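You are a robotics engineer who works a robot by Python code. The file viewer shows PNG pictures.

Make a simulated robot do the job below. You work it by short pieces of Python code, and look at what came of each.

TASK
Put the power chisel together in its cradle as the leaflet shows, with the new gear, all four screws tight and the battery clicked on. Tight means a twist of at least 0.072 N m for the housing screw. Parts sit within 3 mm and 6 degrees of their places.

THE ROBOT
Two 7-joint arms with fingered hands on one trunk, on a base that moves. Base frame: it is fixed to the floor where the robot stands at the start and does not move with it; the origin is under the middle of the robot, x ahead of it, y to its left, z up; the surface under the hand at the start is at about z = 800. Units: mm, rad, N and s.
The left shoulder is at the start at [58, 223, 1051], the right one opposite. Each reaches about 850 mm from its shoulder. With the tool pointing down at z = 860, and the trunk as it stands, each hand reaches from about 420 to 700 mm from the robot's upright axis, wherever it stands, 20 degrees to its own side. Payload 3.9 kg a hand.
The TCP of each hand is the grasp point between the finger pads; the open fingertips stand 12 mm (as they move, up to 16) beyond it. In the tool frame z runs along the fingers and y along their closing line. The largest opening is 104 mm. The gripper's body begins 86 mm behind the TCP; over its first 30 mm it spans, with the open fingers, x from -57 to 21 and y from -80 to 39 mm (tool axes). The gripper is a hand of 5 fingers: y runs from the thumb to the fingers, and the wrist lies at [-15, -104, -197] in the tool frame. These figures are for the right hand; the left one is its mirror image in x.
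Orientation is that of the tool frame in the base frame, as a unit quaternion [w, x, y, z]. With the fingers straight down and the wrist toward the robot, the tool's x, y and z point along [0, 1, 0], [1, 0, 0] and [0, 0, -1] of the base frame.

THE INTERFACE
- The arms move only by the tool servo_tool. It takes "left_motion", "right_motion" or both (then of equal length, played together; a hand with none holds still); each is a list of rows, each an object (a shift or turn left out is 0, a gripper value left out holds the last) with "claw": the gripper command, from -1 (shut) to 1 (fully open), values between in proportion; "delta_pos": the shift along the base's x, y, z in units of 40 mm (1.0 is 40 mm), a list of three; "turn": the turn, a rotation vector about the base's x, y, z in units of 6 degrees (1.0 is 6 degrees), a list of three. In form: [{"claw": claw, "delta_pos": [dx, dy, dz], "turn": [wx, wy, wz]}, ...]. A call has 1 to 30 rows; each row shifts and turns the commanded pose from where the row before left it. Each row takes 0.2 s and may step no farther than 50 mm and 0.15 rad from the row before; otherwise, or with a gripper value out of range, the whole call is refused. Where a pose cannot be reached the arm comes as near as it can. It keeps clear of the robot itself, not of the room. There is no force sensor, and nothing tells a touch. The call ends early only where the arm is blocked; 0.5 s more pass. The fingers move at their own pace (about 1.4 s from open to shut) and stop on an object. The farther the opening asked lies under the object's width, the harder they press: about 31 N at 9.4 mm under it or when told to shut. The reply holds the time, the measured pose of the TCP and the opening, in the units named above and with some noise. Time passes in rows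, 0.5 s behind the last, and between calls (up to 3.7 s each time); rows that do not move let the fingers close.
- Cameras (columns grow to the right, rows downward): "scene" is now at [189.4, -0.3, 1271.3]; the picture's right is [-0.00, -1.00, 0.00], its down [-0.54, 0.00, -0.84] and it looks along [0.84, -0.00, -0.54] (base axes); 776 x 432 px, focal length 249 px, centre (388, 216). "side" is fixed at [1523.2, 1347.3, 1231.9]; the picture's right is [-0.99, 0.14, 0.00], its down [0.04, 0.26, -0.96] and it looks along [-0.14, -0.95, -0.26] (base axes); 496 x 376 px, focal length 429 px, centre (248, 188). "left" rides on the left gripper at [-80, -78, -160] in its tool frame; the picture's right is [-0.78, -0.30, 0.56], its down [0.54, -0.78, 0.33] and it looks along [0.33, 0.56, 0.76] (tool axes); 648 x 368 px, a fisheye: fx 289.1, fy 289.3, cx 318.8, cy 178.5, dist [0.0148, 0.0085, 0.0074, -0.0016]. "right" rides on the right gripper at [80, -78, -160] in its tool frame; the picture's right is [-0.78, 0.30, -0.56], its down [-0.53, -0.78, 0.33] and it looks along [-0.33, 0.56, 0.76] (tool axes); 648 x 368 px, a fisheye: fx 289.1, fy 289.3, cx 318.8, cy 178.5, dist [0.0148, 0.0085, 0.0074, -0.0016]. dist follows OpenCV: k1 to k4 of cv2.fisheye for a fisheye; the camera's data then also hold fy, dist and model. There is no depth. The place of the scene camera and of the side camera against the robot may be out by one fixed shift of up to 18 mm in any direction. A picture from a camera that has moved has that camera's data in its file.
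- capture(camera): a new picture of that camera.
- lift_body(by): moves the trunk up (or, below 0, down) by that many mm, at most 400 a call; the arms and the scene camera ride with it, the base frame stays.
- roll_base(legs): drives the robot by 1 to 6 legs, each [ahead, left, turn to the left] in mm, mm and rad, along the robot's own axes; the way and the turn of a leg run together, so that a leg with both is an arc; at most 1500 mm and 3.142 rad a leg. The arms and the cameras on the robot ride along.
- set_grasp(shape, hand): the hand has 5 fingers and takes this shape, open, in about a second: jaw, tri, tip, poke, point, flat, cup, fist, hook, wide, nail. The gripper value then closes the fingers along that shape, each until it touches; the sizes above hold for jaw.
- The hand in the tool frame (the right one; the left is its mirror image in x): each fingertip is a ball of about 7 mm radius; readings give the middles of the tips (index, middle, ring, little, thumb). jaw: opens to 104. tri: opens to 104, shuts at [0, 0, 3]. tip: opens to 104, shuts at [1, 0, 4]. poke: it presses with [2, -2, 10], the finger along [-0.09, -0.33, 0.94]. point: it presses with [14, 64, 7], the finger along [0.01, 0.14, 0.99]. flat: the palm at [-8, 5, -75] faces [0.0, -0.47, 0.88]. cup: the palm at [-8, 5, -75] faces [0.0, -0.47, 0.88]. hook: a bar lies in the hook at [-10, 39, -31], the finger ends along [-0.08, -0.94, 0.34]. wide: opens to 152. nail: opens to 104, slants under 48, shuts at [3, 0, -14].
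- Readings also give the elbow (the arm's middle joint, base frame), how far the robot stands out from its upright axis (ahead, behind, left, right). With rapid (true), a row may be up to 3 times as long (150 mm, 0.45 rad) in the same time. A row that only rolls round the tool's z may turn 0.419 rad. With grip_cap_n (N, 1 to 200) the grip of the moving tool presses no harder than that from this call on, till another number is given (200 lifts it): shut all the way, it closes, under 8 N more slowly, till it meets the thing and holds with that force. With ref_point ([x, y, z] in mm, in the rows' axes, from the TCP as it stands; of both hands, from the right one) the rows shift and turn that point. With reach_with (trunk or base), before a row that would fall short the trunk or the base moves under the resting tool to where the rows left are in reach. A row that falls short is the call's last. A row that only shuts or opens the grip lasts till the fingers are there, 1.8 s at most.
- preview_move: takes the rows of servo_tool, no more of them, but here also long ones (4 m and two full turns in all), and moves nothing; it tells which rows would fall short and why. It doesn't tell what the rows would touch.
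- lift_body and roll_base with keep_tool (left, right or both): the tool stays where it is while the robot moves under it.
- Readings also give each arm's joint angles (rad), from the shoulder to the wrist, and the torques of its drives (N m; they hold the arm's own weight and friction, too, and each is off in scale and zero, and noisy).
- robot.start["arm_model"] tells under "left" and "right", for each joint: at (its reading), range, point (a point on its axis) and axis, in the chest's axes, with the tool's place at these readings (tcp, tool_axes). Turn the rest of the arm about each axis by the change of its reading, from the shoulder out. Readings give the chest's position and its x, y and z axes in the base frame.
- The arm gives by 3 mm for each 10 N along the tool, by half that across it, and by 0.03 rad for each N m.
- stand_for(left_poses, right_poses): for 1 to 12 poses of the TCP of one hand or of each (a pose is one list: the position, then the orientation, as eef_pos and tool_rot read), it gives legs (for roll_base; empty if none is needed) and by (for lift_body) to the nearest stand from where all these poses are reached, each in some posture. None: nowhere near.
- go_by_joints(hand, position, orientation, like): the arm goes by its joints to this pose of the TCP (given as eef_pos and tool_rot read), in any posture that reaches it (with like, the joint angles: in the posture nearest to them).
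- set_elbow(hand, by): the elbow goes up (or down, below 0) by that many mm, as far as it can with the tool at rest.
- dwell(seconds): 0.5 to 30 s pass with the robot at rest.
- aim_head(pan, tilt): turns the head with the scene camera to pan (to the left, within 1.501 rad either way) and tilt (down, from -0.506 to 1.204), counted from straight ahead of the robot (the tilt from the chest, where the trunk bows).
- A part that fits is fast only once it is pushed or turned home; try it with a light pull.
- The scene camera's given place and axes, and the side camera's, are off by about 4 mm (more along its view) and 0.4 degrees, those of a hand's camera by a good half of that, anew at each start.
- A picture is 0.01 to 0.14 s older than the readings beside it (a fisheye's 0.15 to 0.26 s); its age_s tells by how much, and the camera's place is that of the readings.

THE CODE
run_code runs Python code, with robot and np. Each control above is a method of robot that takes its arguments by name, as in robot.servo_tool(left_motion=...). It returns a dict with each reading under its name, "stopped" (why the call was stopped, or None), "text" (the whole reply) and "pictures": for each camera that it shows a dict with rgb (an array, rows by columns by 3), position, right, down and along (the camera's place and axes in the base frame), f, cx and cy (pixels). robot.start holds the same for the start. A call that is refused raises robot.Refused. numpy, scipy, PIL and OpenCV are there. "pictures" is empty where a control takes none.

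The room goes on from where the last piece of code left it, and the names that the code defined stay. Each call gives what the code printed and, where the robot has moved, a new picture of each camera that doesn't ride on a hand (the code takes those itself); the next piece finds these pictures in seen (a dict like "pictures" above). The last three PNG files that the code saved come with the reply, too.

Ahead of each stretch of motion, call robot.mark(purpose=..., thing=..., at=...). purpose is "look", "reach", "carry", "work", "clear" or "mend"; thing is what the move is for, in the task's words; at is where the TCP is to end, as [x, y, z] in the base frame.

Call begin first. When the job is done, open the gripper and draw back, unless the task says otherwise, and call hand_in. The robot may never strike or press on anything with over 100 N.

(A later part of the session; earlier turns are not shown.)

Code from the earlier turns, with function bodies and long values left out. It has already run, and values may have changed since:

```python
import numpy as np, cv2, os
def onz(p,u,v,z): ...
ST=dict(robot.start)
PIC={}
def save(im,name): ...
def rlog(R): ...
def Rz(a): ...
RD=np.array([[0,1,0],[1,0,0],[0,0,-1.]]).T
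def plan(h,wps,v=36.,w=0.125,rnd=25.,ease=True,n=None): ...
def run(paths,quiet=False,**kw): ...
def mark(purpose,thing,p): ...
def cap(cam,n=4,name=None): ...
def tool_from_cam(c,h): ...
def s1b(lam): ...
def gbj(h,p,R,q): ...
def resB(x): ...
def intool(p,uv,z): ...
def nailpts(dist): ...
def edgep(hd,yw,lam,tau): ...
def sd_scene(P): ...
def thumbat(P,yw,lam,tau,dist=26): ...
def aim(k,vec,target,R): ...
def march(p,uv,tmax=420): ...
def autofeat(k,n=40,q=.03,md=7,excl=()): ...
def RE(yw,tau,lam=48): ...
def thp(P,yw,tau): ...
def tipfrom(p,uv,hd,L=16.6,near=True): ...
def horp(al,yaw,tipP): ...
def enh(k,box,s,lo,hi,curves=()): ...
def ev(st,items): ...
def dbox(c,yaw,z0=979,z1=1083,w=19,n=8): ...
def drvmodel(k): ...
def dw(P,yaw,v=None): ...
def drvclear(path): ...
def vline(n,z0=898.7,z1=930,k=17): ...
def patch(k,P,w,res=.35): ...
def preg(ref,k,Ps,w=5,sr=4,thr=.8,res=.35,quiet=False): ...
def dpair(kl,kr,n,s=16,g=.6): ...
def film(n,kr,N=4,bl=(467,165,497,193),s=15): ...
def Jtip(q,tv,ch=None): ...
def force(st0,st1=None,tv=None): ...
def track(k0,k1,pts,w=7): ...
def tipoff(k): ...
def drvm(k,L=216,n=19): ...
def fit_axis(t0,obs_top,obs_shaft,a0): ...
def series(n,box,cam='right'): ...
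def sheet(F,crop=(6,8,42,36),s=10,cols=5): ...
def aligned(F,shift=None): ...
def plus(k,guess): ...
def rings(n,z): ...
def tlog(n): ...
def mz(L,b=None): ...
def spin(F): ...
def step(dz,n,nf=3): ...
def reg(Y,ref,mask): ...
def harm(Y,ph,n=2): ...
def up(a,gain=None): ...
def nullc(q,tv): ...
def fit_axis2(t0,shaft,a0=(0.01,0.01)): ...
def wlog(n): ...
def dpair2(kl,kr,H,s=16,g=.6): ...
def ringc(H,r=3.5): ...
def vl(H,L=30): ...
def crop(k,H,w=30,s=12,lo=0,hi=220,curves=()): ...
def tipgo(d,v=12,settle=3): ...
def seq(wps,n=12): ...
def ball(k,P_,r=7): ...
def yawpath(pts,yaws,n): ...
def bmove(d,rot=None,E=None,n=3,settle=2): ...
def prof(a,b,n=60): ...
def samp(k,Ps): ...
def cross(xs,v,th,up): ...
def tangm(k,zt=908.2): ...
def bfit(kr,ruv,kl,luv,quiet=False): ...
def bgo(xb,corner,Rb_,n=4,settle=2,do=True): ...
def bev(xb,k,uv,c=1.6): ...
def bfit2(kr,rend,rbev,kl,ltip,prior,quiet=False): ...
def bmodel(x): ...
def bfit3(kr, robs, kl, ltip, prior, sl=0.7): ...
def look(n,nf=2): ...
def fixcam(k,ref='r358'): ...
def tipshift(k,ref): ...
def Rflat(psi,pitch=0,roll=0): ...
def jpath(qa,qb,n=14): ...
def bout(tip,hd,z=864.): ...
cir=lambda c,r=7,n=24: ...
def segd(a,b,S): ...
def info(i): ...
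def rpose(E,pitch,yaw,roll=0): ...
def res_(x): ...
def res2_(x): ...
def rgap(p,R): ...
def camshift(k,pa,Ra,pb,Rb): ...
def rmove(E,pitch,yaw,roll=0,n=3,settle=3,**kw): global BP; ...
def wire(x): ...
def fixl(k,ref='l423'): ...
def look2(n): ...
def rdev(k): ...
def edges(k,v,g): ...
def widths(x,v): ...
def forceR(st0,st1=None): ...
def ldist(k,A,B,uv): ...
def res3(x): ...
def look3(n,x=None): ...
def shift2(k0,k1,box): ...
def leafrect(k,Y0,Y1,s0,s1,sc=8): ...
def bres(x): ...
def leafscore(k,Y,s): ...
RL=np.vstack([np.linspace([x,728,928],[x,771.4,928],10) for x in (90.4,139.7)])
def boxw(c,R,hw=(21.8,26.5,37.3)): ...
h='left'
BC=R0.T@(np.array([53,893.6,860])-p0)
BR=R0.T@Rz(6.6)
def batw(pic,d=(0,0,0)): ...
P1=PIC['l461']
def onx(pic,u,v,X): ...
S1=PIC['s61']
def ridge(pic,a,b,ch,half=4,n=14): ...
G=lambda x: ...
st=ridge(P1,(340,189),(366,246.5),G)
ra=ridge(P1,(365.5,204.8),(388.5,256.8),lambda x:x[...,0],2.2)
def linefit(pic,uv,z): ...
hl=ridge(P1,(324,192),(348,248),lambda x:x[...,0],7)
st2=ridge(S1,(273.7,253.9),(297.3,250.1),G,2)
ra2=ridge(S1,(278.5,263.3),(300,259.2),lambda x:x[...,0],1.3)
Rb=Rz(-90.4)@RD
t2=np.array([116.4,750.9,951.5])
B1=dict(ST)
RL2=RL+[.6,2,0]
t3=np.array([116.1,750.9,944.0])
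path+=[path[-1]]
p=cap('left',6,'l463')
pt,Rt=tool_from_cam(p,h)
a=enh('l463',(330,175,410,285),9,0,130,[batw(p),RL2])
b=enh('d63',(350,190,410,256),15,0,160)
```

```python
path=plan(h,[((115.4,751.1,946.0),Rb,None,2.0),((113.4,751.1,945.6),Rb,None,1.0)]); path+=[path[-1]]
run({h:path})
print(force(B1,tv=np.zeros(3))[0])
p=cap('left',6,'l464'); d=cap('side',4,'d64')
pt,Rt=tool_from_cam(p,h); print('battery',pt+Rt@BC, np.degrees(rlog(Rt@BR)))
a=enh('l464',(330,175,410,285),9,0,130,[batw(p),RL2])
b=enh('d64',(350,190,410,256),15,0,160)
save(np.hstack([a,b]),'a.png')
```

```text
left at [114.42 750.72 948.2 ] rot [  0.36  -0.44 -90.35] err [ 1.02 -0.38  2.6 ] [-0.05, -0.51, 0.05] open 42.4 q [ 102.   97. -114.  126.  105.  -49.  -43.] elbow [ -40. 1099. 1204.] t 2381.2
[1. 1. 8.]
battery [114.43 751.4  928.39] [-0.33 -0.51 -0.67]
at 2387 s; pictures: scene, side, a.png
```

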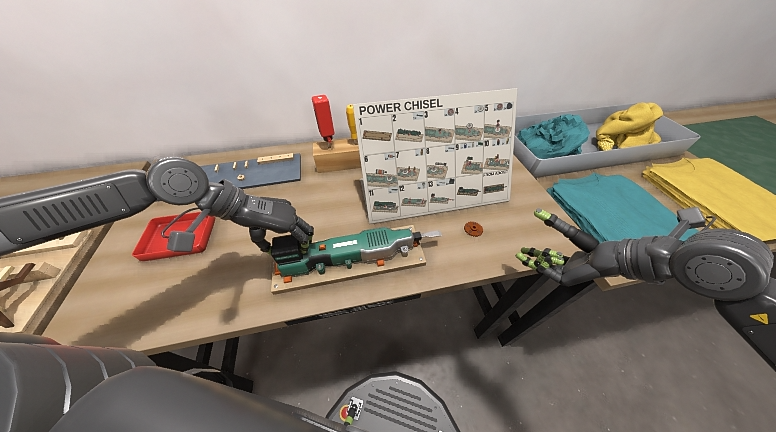

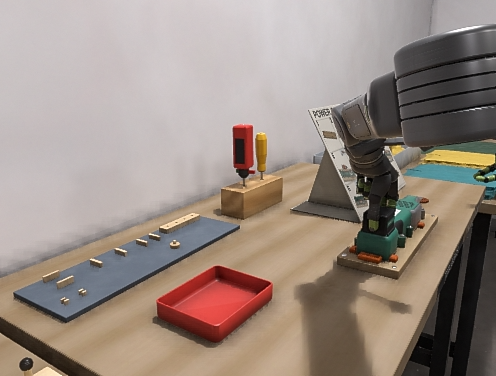

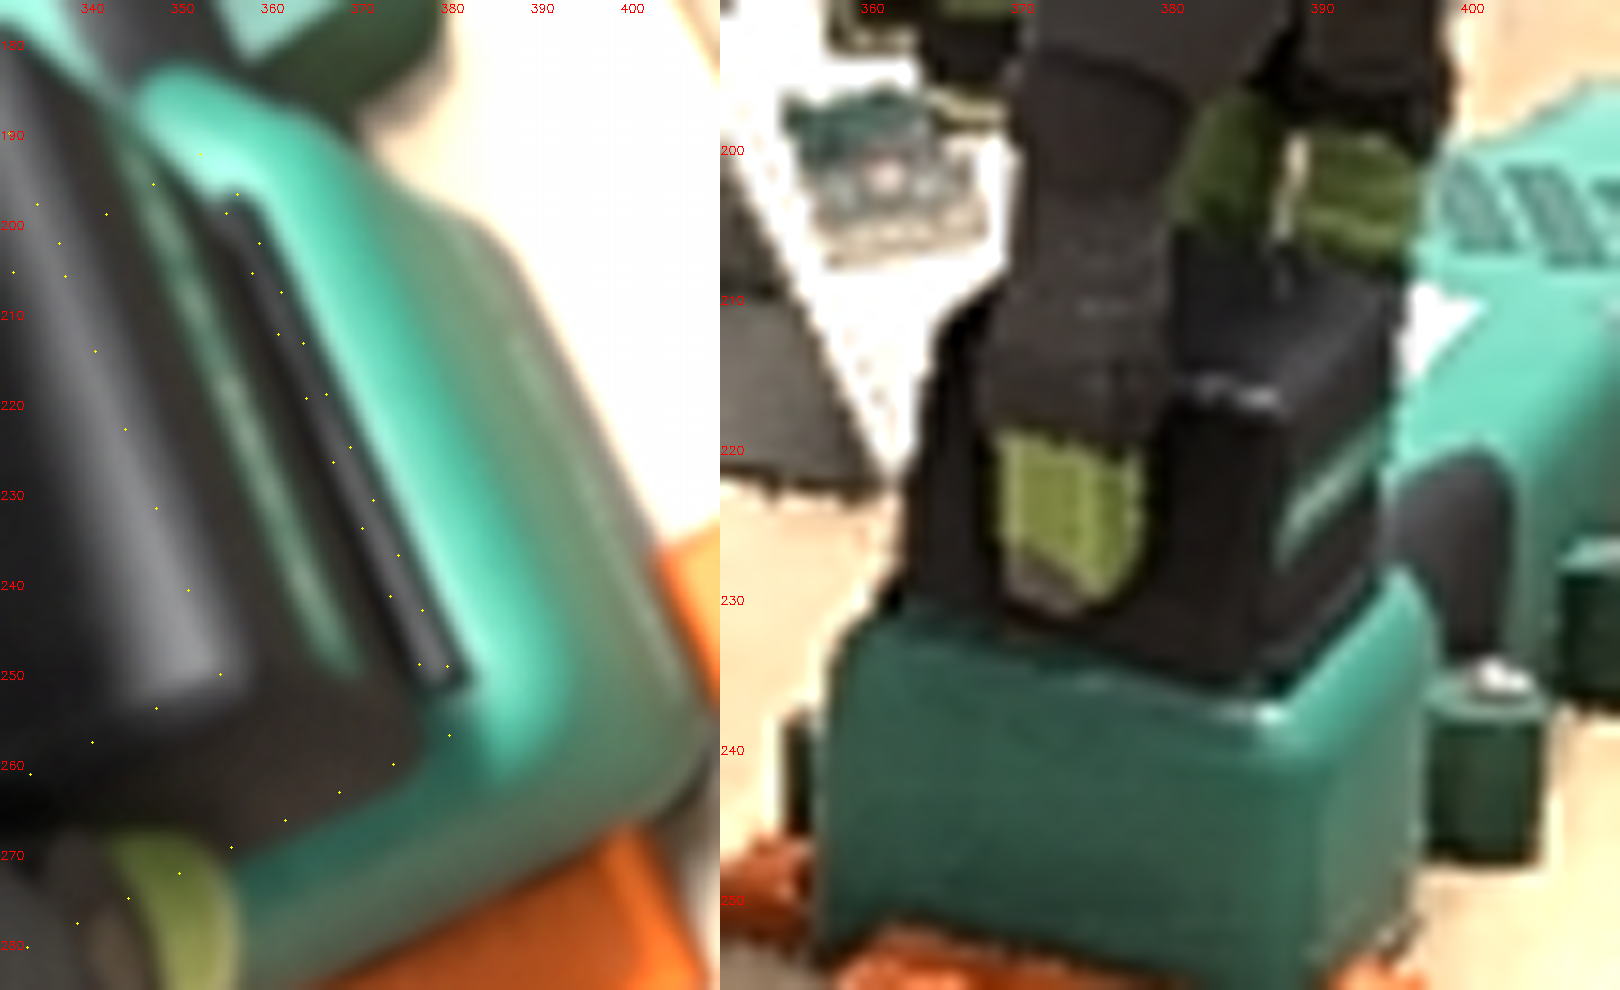

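```python
path=plan(h,[((111.8,751.1,944.8),Rb,None,0.8)]); path+=[path[-1]]
run({h:path})
print(force(B1,tv=np.zeros(3))[0])
p=cap('left',6,'l465'); d=cap('side',4,'d65')
pt,Rt=tool_from_cam(p,h); print('battery',pt+Rt@BC, np.degrees(rlog(Rt@BR)))
a=enh('l465',(330,175,410,285),9,0,130,[batw(p),RL2])
b=enh('d65',(350,190,410,256),15,0,160)
save(np.hstack([a,b]),'a.png')
```

```text
left at [113.77 751.74 946.8 ] rot [ -0.04  -0.4  -90.35] err [1.97 0.64 2.  ] [-0.28, -0.23, 0.05] open 42.2 q [ 102.   97. -115.  126.  105.  -49.  -43.] elbow [ -40. 1099. 1204.] t 2389.9
[ 2.6 -0.1  5.7]
battery [114.38 750.09 925.34] [-0.4  -0.2  -0.48]
at 2396 s; pictures: scene, side, a.png
```

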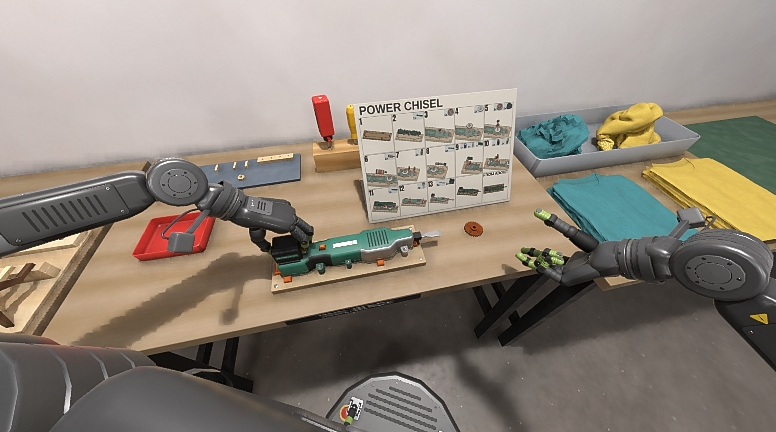

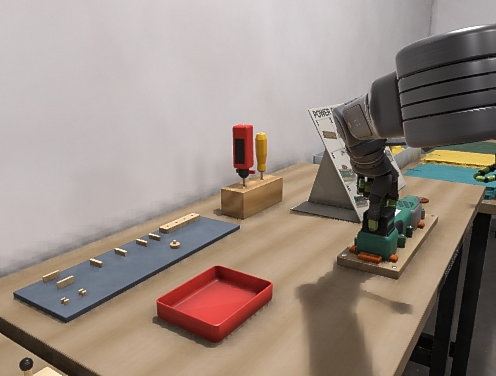

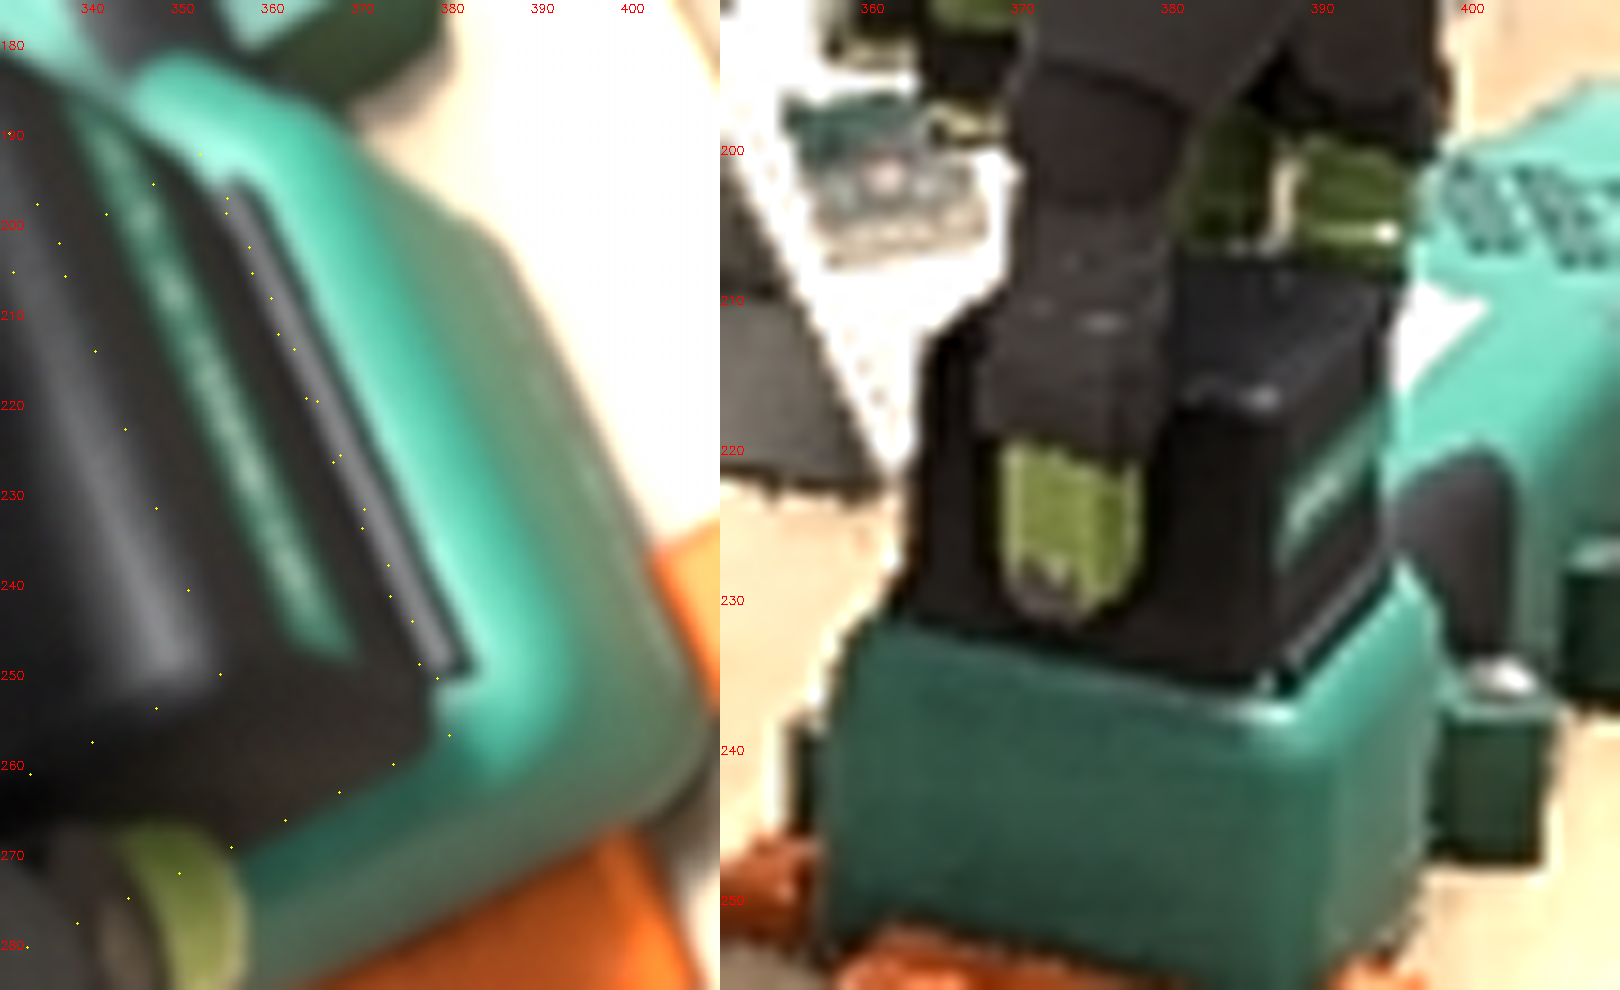

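```python
mark('work','battery',(113.6,751.1,945))
path=plan(h,[((113.6,751.1,936.5),Rb,None,2.0)]); path+=[path[-1]]
run({h:path})
print(force(B1,tv=np.zeros(3))[0],ST['left_fingertips'])
p=cap('left',6,'l466'); d=cap('side',4,'d66')
pt,Rt=tool_from_cam(p,h); print('battery',pt+Rt@BC, np.degrees(rlog(Rt@BR)))
a=enh('l466',(330,175,410,285),9,0,130,[batw(p),RL2])
b=enh('d66',(350,190,410,256),15,0,160)
save(np.hstack([a,b]),'a.png')
```

```text
left at [115.15 751.1  945.3 ] rot [  0.36  -0.44 -90.1 ] err [1.55 0.   8.8 ] [-0.05, -0.51, 0.3] open 42.4 q [ 101.   96. -115.  125.  105.  -48.  -43.] elbow [ -41. 1098. 1204.] t 2397.7
[-0.2  4.7 22.1] [[-8.9, 30.2, 3.8], [8.9, 28.7, 3.3], [25.6, -3.7, -64.7], [36.5, -5.9, -70.1], [-0.3, -35.5, 2.5]]
battery [115.19 750.84 923.93] [-0.35 -0.46 -0.37]
at 2403 s; pictures: scene, side, a.png
```

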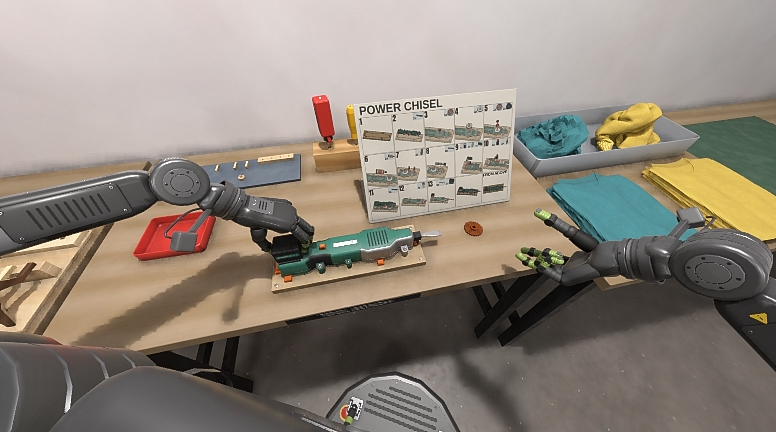

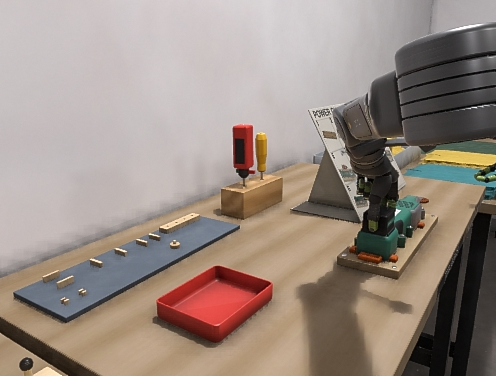

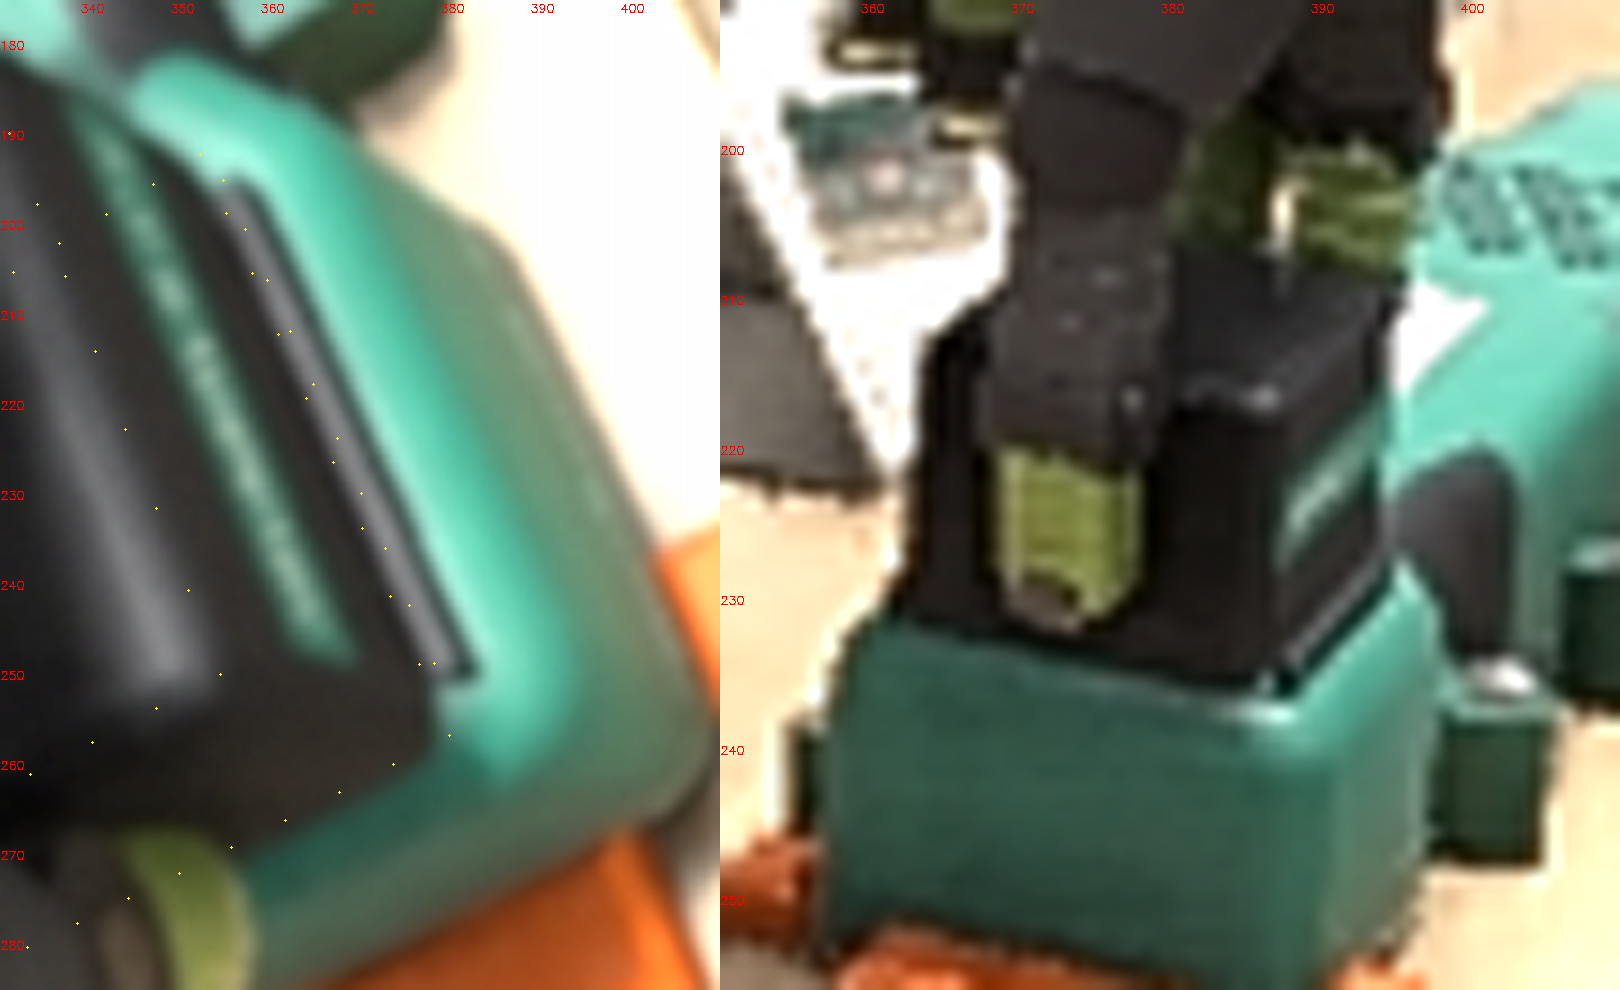

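```python
mark('work','battery',(114.3,751.1,950))
path=plan(h,[((114.3,751.1,946),Rb,None,4.0),((114.4,751.1,951.5),Rb,None,2.0)]); path+=[path[-1]]
run({h:path})
print(force(B1,tv=np.zeros(3))[0],ST['left_fingertips'])
p=cap('left',6,'l467'); d=cap('side',4,'d67')
pt,Rt=tool_from_cam(p,h); print('battery',pt+Rt@BC, np.degrees(rlog(Rt@BR)))
a=enh('l467',(330,175,410,285),9,0,130,[batw(p),RL2])
b=enh('d67',(350,190,410,256),15,0,160)
save(np.hstack([a,b]),'a.png')
```

```text
left at [114.29 750.86 948.7 ] rot [ -0.17  -0.06 -90.35] err [-0.11 -0.24 -2.8 ] [-0.15, 0.07, 0.05] open 41.9 q [ 102.   97. -113.  126.  106.  -50.  -43.] elbow [ -40. 1100. 1202.] t 2405.7
[-0.1 -1.6 -6.9] [[-8.9, 30.2, 3.8], [9.1, 30.1, 3.6], [25.6, -3.7, -64.7], [36.5, -5.9, -70.1], [-1.7, -34.1, 2.2]]
battery [115.08 750.39 927.55] [-0.32  0.08 -0.63]
at 2411 s; pictures: scene, side, a.png
```

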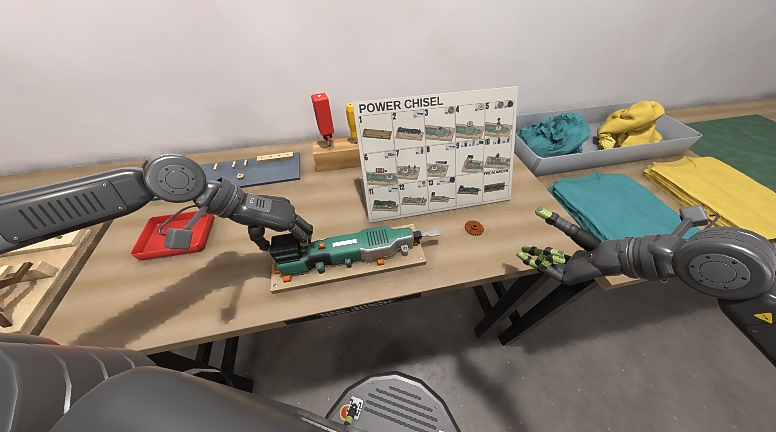

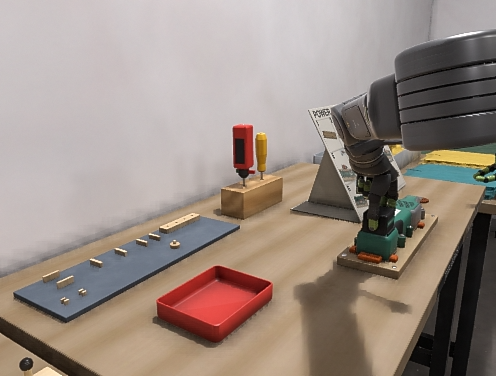

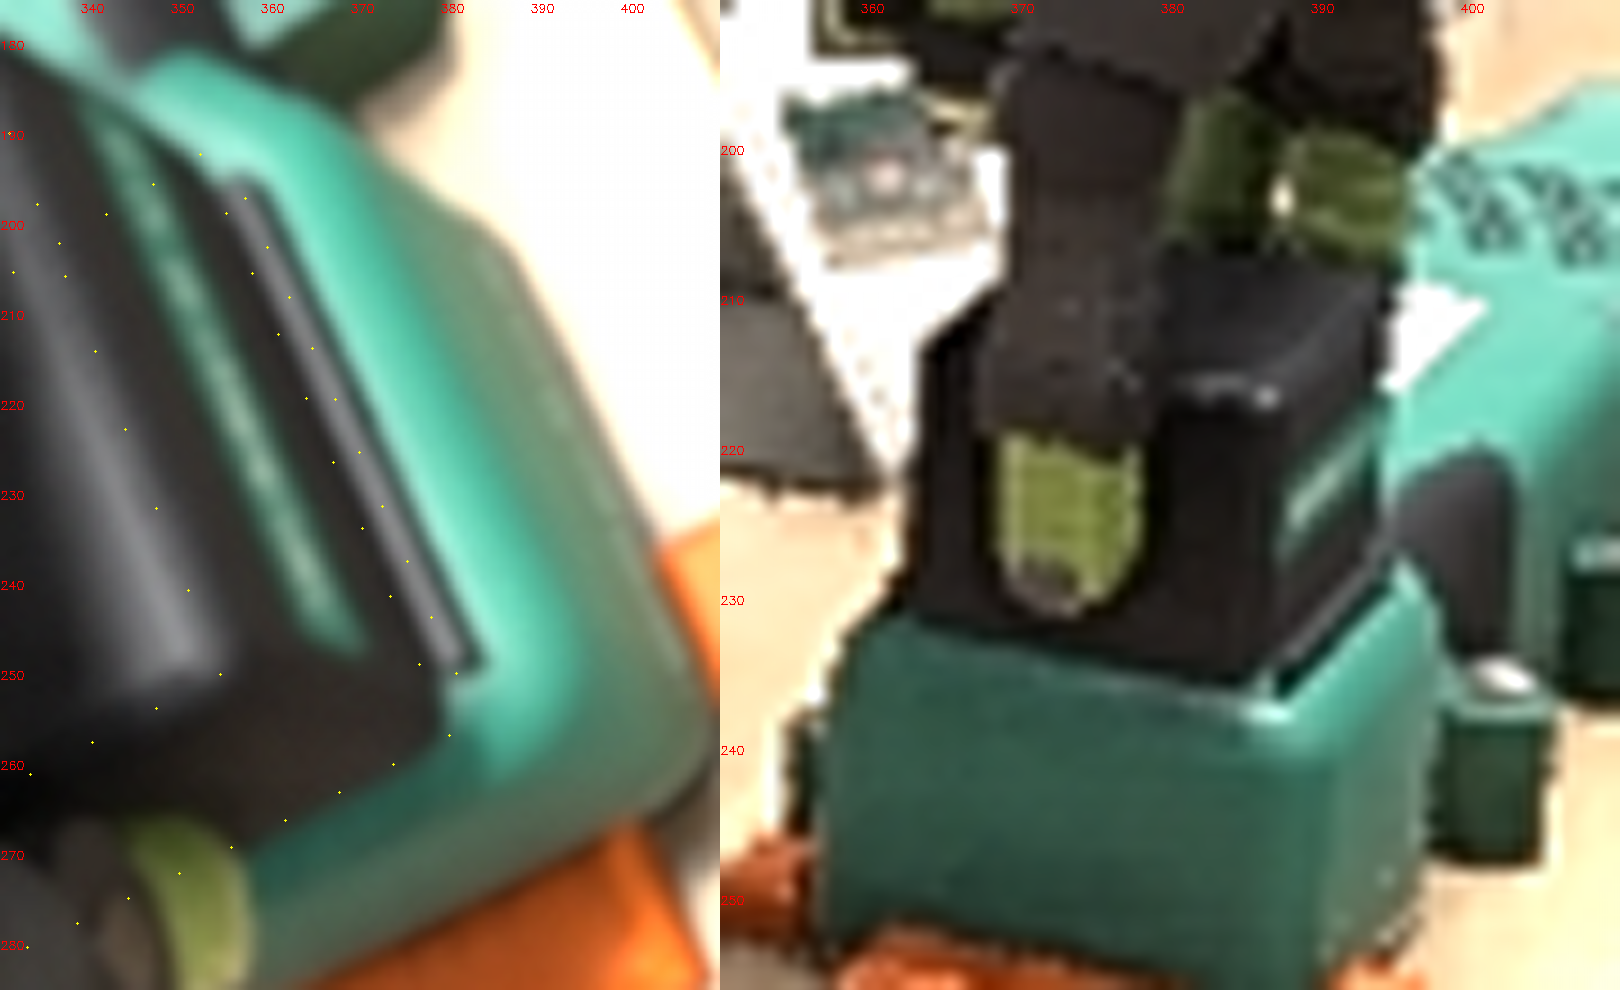

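```python
def shift(k0,k1,box):
    a=cv2.cvtColor(PIC[k0]['rgb'].astype(np.float32),cv2.COLOR_RGB2GRAY); b=cv2.cvtColor(PIC[k1]['rgb'].astype(np.float32),cv2.COLOR_RGB2GRAY)
    a=np.log(a+15); b=np.log(b+15)
    m=np.zeros(a.shape,np.uint8); m[box[1]:box[3],box[0]:box[2]]=255
    t=a[box[1]:box[3],box[0]:box[2]].copy(); Wm=np.array([[1,0,box[0]],[0,1,box[1]]],np.float32)
    cc,Wm=cv2.findTransformECC(t,b,Wm,cv2.MOTION_TRANSLATION,(3,100,1e-6),None,3)
    return np.array([Wm[0,2]-box[0],Wm[1,2]-box[1]]).round(2),round(cc,3)
for k in('465','466','467'):
    print(k,'left: stripe end',shift('l465','l'+k,(345,232,372,256)),'rail end',shift('l465','l'+k,(376,236,396,262)),'cradle stop',shift('l465','l'+k,(402,232,430,262)),'boss',shift('l465','l'+k,(352,158,382,185)))
    print('   side: batt top',shift('d65','d'+k,(380,212,394,229)),'housing',shift('d65','d'+k,(380,233,406,249)),'thumb',shift('d65','d'+k,(366,216,380,233)),'cradle',shift('d65','d'+k,(355,254,400,268)))
```

```text
465 left: stripe end (array([-0.06, -0.04], dtype=float32), 0.998) rail end (array([ 0.04, -0.04], dtype=float32), 0.998) cradle stop (array([ 0.01, -0.01], dtype=float32), 1.0) boss (array([ 0.02, -0.06], dtype=float32), 0.999)
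Traceback (most recent call last):
  File "code922", line 10, in <module>
    print('   side: batt top',shift('d65','d'+k,(380,212,394,229)),'housing',shift('d65','d'+k,(380,233,406,249)),'thumb',shift('d65','d'+k,(366,216,380,233)),'cradle',shift('d65','d'+k,(355,254,400,268)))
                              ~~~~~^^^^^^^^^^^^^^^^^^^^^^^^^^^^^^^
  File "code922", line 2, in shift
    a=cv2.cvtColor(PIC[k0]['rgb'].astype(np.float32),cv2.COLOR_RGB2GRAY); b=cv2.cvtColor(PIC[k1]['rgb'].astype(np.float32),cv2.COLOR_RGB2GRAY)
                                                                                         ~~~^^^^
KeyError: 'd465'
at 2411 s; pictures: none, as the robot has not moved
```

```python
def rep(k):
    print(k,'left: stripe end',*shift('l465','l4'+k,(345,232,372,256)),'rail end',*shift('l465','l4'+k,(376,236,396,262)),'cradle stop',*shift('l465','l4'+k,(402,232,430,262)),'boss',*shift('l465','l4'+k,(352,158,382,185)))
    print('   side: batt top',*shift('d65','d'+k,(380,212,394,229)),'housing',*shift('d65','d'+k,(380,233,406,249)),'thumb',*shift('d65','d'+k,(366,216,380,233)),'cradle',*shift('d65','d'+k,(355,254,400,268)))
for k in('66','67'): rep(k)
```

```text
66 left: stripe end [0.04 0.61] 0.998 rail end [0.34 0.37] 0.995 cradle stop [0.57 0.39] 0.998 boss [ 0.3  -0.21] 0.997
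   side: batt top [-0.14  0.07] 0.993 housing [-0.19 -0.02] 0.983 thumb [-0.18  0.38] 0.986 cradle [0.03 0.01] 0.996
67 left: stripe end [ 1.26 -0.52] 0.993 rail end [ 1.06 -0.6 ] 0.994 cradle stop [ 0.47 -0.58] 0.999 boss [ 0.46 -0.03] 0.996
   side: batt top [-0.15 -0.23] 0.984 housing [-0.24 -0.18] 0.979 thumb [-0.08 -0.55] 0.988 cradle [ 0.05 -0.  ] 0.994
at 2411 s; pictures: none, as the robot has not moved
```

```python
path=plan(h,[((114.4,751.1,954.5),Rb,None,1.5)]); path+=[path[-1]]
run({h:path})
print(force(B1,tv=np.zeros(3))[0],ST['left_fingertips'])
p=cap('left',6,'l468'); d=cap('side',4,'d68')
rep('68')
a=enh('l468',(330,175,410,285),9,0,130)
b=enh('d68',(350,190,410,256),15,0,160)
save(np.hstack([a,b]),'a.png')
```

```text
left at [116.85 751.16 953.6 ] rot [ -0.05  -0.12 -90.35] err [ 2.45  0.06 -0.9 ] [-0.11, -0.04, 0.05] open 41.7 q [ 102.   97. -113.  126.  106.  -51.  -42.] elbow [ -43. 1099. 1201.] t 2414.5
[ 0.1  1.1 -1.3] [[-8.9, 30.2, 3.8], [7.7, 30.2, 5.1], [25.6, -3.7, -64.7], [36.5, -5.9, -70.1], [-1.7, -34.1, 2.2]]
68 left: stripe end [2.22 0.47] 0.957 rail end [4.01 0.16] 0.982 cradle stop [2.36 0.13] 0.995 boss [3.1  1.93] 0.989
   side: batt top [ 0.08 -2.76] 0.981 housing [-0.19 -0.05] 0.947 thumb [ 0.28 -3.34] 0.99 cradle [-0.   -0.03] 0.994
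at 2420 s; pictures: scene, side, a.png
```

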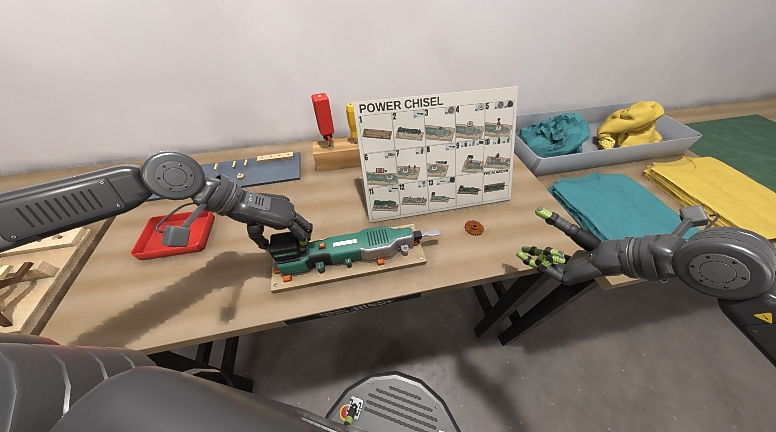

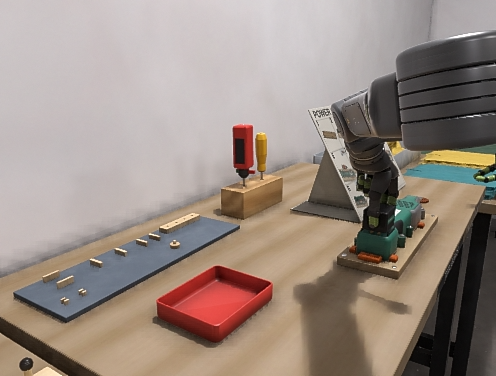

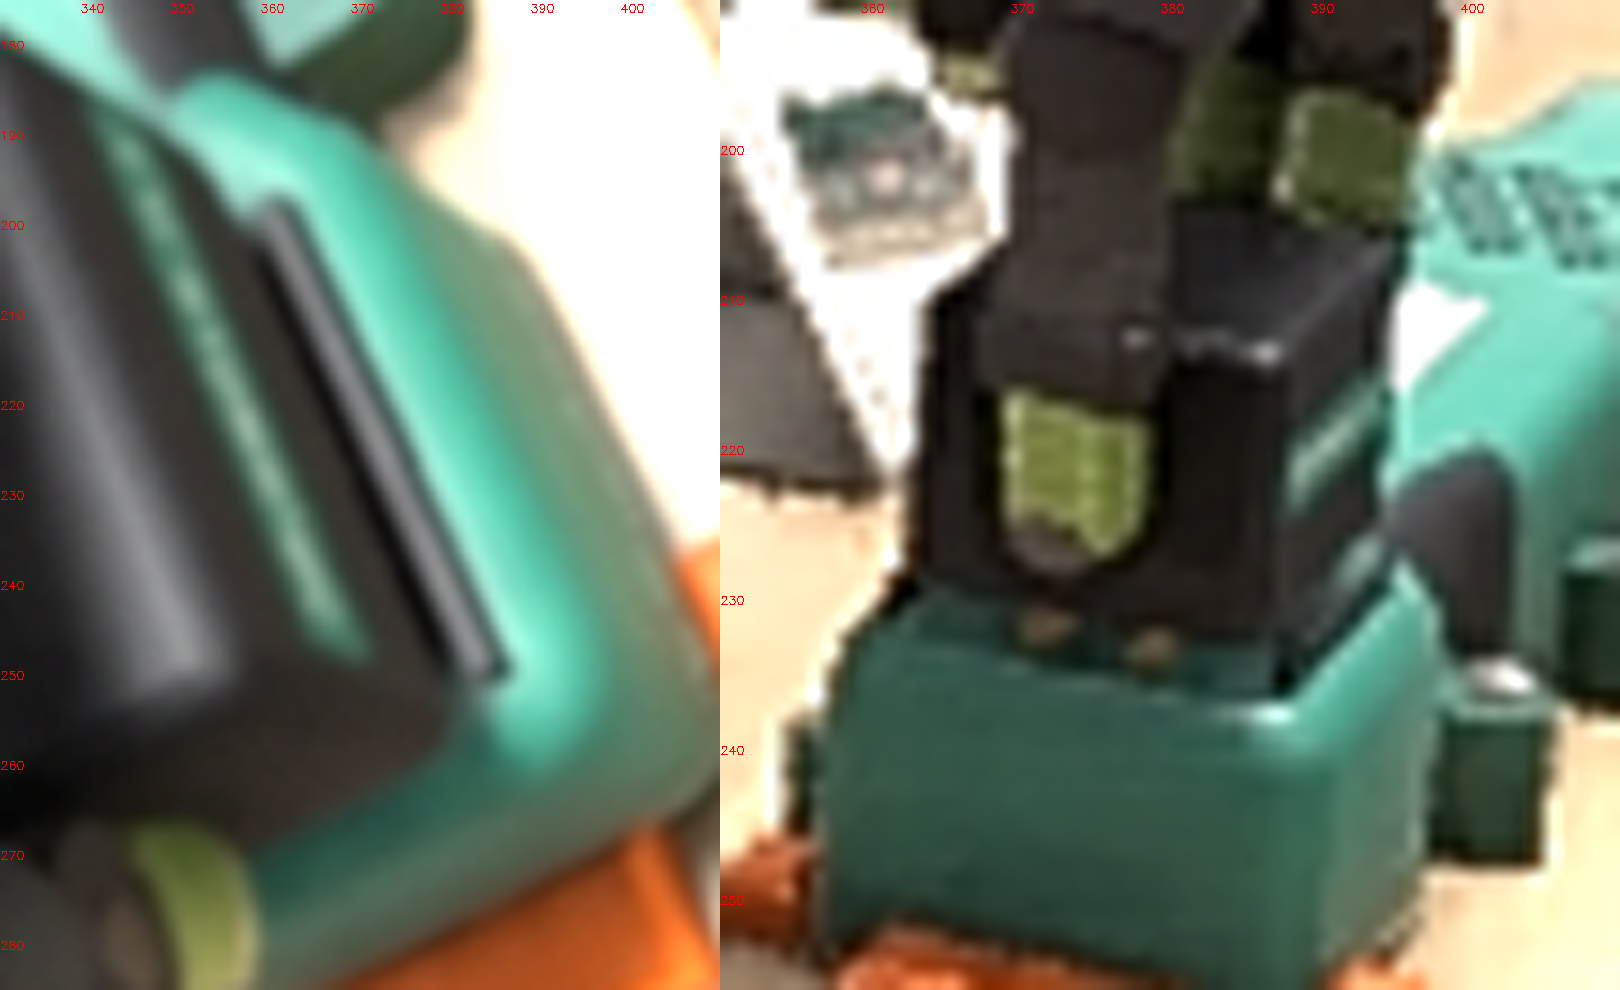

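```python
mark('mend','battery',(114.0,751.1,945))
path=plan(h,[((113.7,751.1,947),Rb,None,2.5),((113.8,751.1,935.5),Rb,None,2.5)]); path+=[path[-1]]
run({h:path})
print(force(B1,tv=np.zeros(3))[0],ST['left_fingertips'])
p=cap('left',6,'l469'); d=cap('side',4,'d69')
rep('69')
a=enh('l469',(330,175,410,285),9,0,130)
b=enh('d69',(350,190,410,256),15,0,160)
save(np.hstack([a,b]),'a.png')
```

```text
left at [114.86 749.63 946.4 ] rot [ -0.09  -0.52 -90.25] err [ 1.06 -1.47 10.9 ] [-0.39, -0.27, 0.15] open 39.1 q [ 101.   96. -113.  125.  106.  -49.  -43.] elbow [ -39. 1100. 1202.] t 2423.1
[-1.4  4.8 29.3] [[-8.3, 27.7, 3.4], [7.6, 27.1, 3.9], [25.4, -4.3, -65.6], [35.4, -5.6, -69.5], [-0.2, -34.4, 3.1]]
69 left: stripe end [-2.04  3.35] 0.796 rail end [2.65 2.72] 0.964 cradle stop [1.75 2.27] 0.995 boss [1.69 1.95] 0.994
   side: batt top [-0.47 -1.97] 0.958 housing [-0.16 -0.06] 0.959 thumb [ 0.17 -0.85] 0.991 cradle [ 0.05 -0.  ] 0.996
at 2429 s; pictures: scene, side, a.png
```

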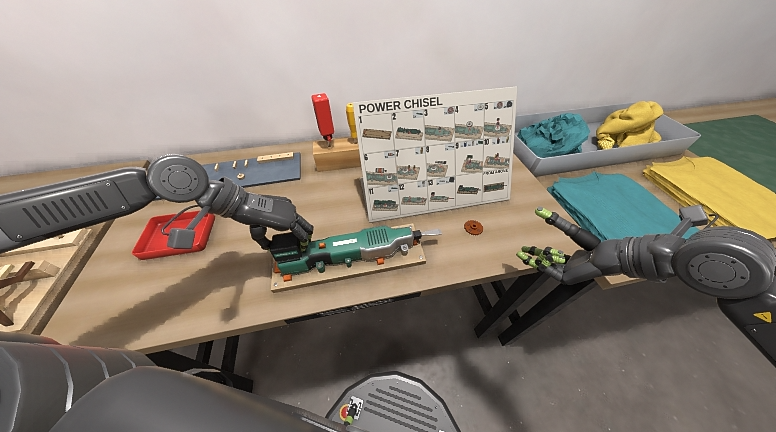

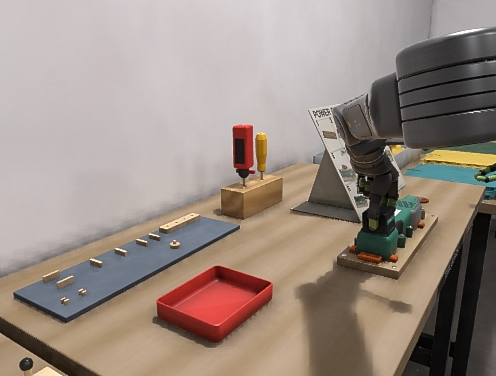

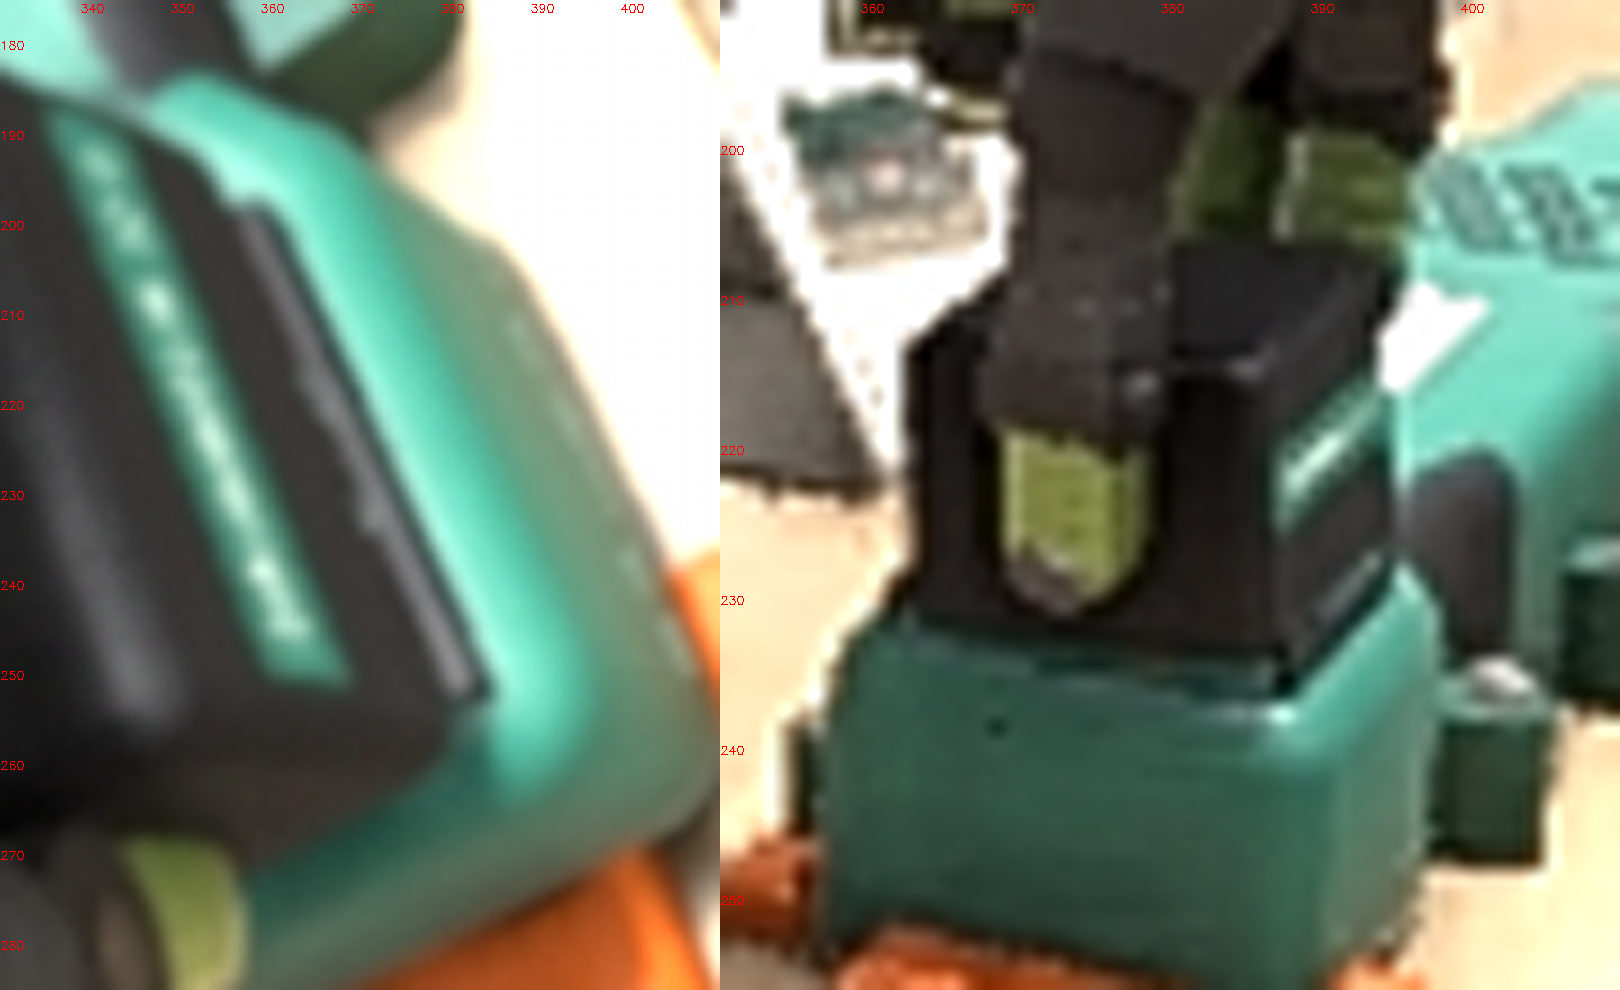

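```python
mark('mend','battery',(115.5,751.1,945))
path=plan(h,[((114.2,751.3,944.5),Rb,None,4.0),((116.6,751.3,944.3),Rb,None,0.8)]); path+=[path[-1]]
run({h:path})
print(force(B1,tv=np.zeros(3))[0],ST['left_fingertips'])
p=cap('left',6,'l470'); d=cap('side',4,'d70')
rep('70')
a=enh('l470',(330,175,410,285),9,0,130)
b=enh('d70',(350,190,410,256),15,0,160)
save(np.hstack([a,b]),'a.png')
```

```text
left at [114.69 750.42 947.9 ] rot [ -0.22  -0.18 -90.46] err [-1.91 -0.88  3.6 ] [-0.25, 0.03, -0.06] open 38.5 q [ 101.   96. -113.  125.  106.  -50.  -43.] elbow [ -39. 1100. 1202.] t 2431.1
[-2.1  0.7 10.6] [[-8.3, 27.7, 3.4], [7.6, 27.1, 3.9], [25.4, -4.3, -65.6], [35.4, -5.6, -69.5], [-0.2, -34.4, 3.1]]
70 left: stripe end [-1.29  2.3 ] 0.853 rail end [3.04 1.65] 0.965 cradle stop [1.62 1.3 ] 0.995 boss [1.83 1.77] 0.991
   side: batt top [-0.64 -1.96] 0.971 housing [-0.2  -0.02] 0.958 thumb [ 0.15 -1.28] 0.987 cradle [0.03 0.01] 0.996
at 2437 s; pictures: scene, side, a.png
```

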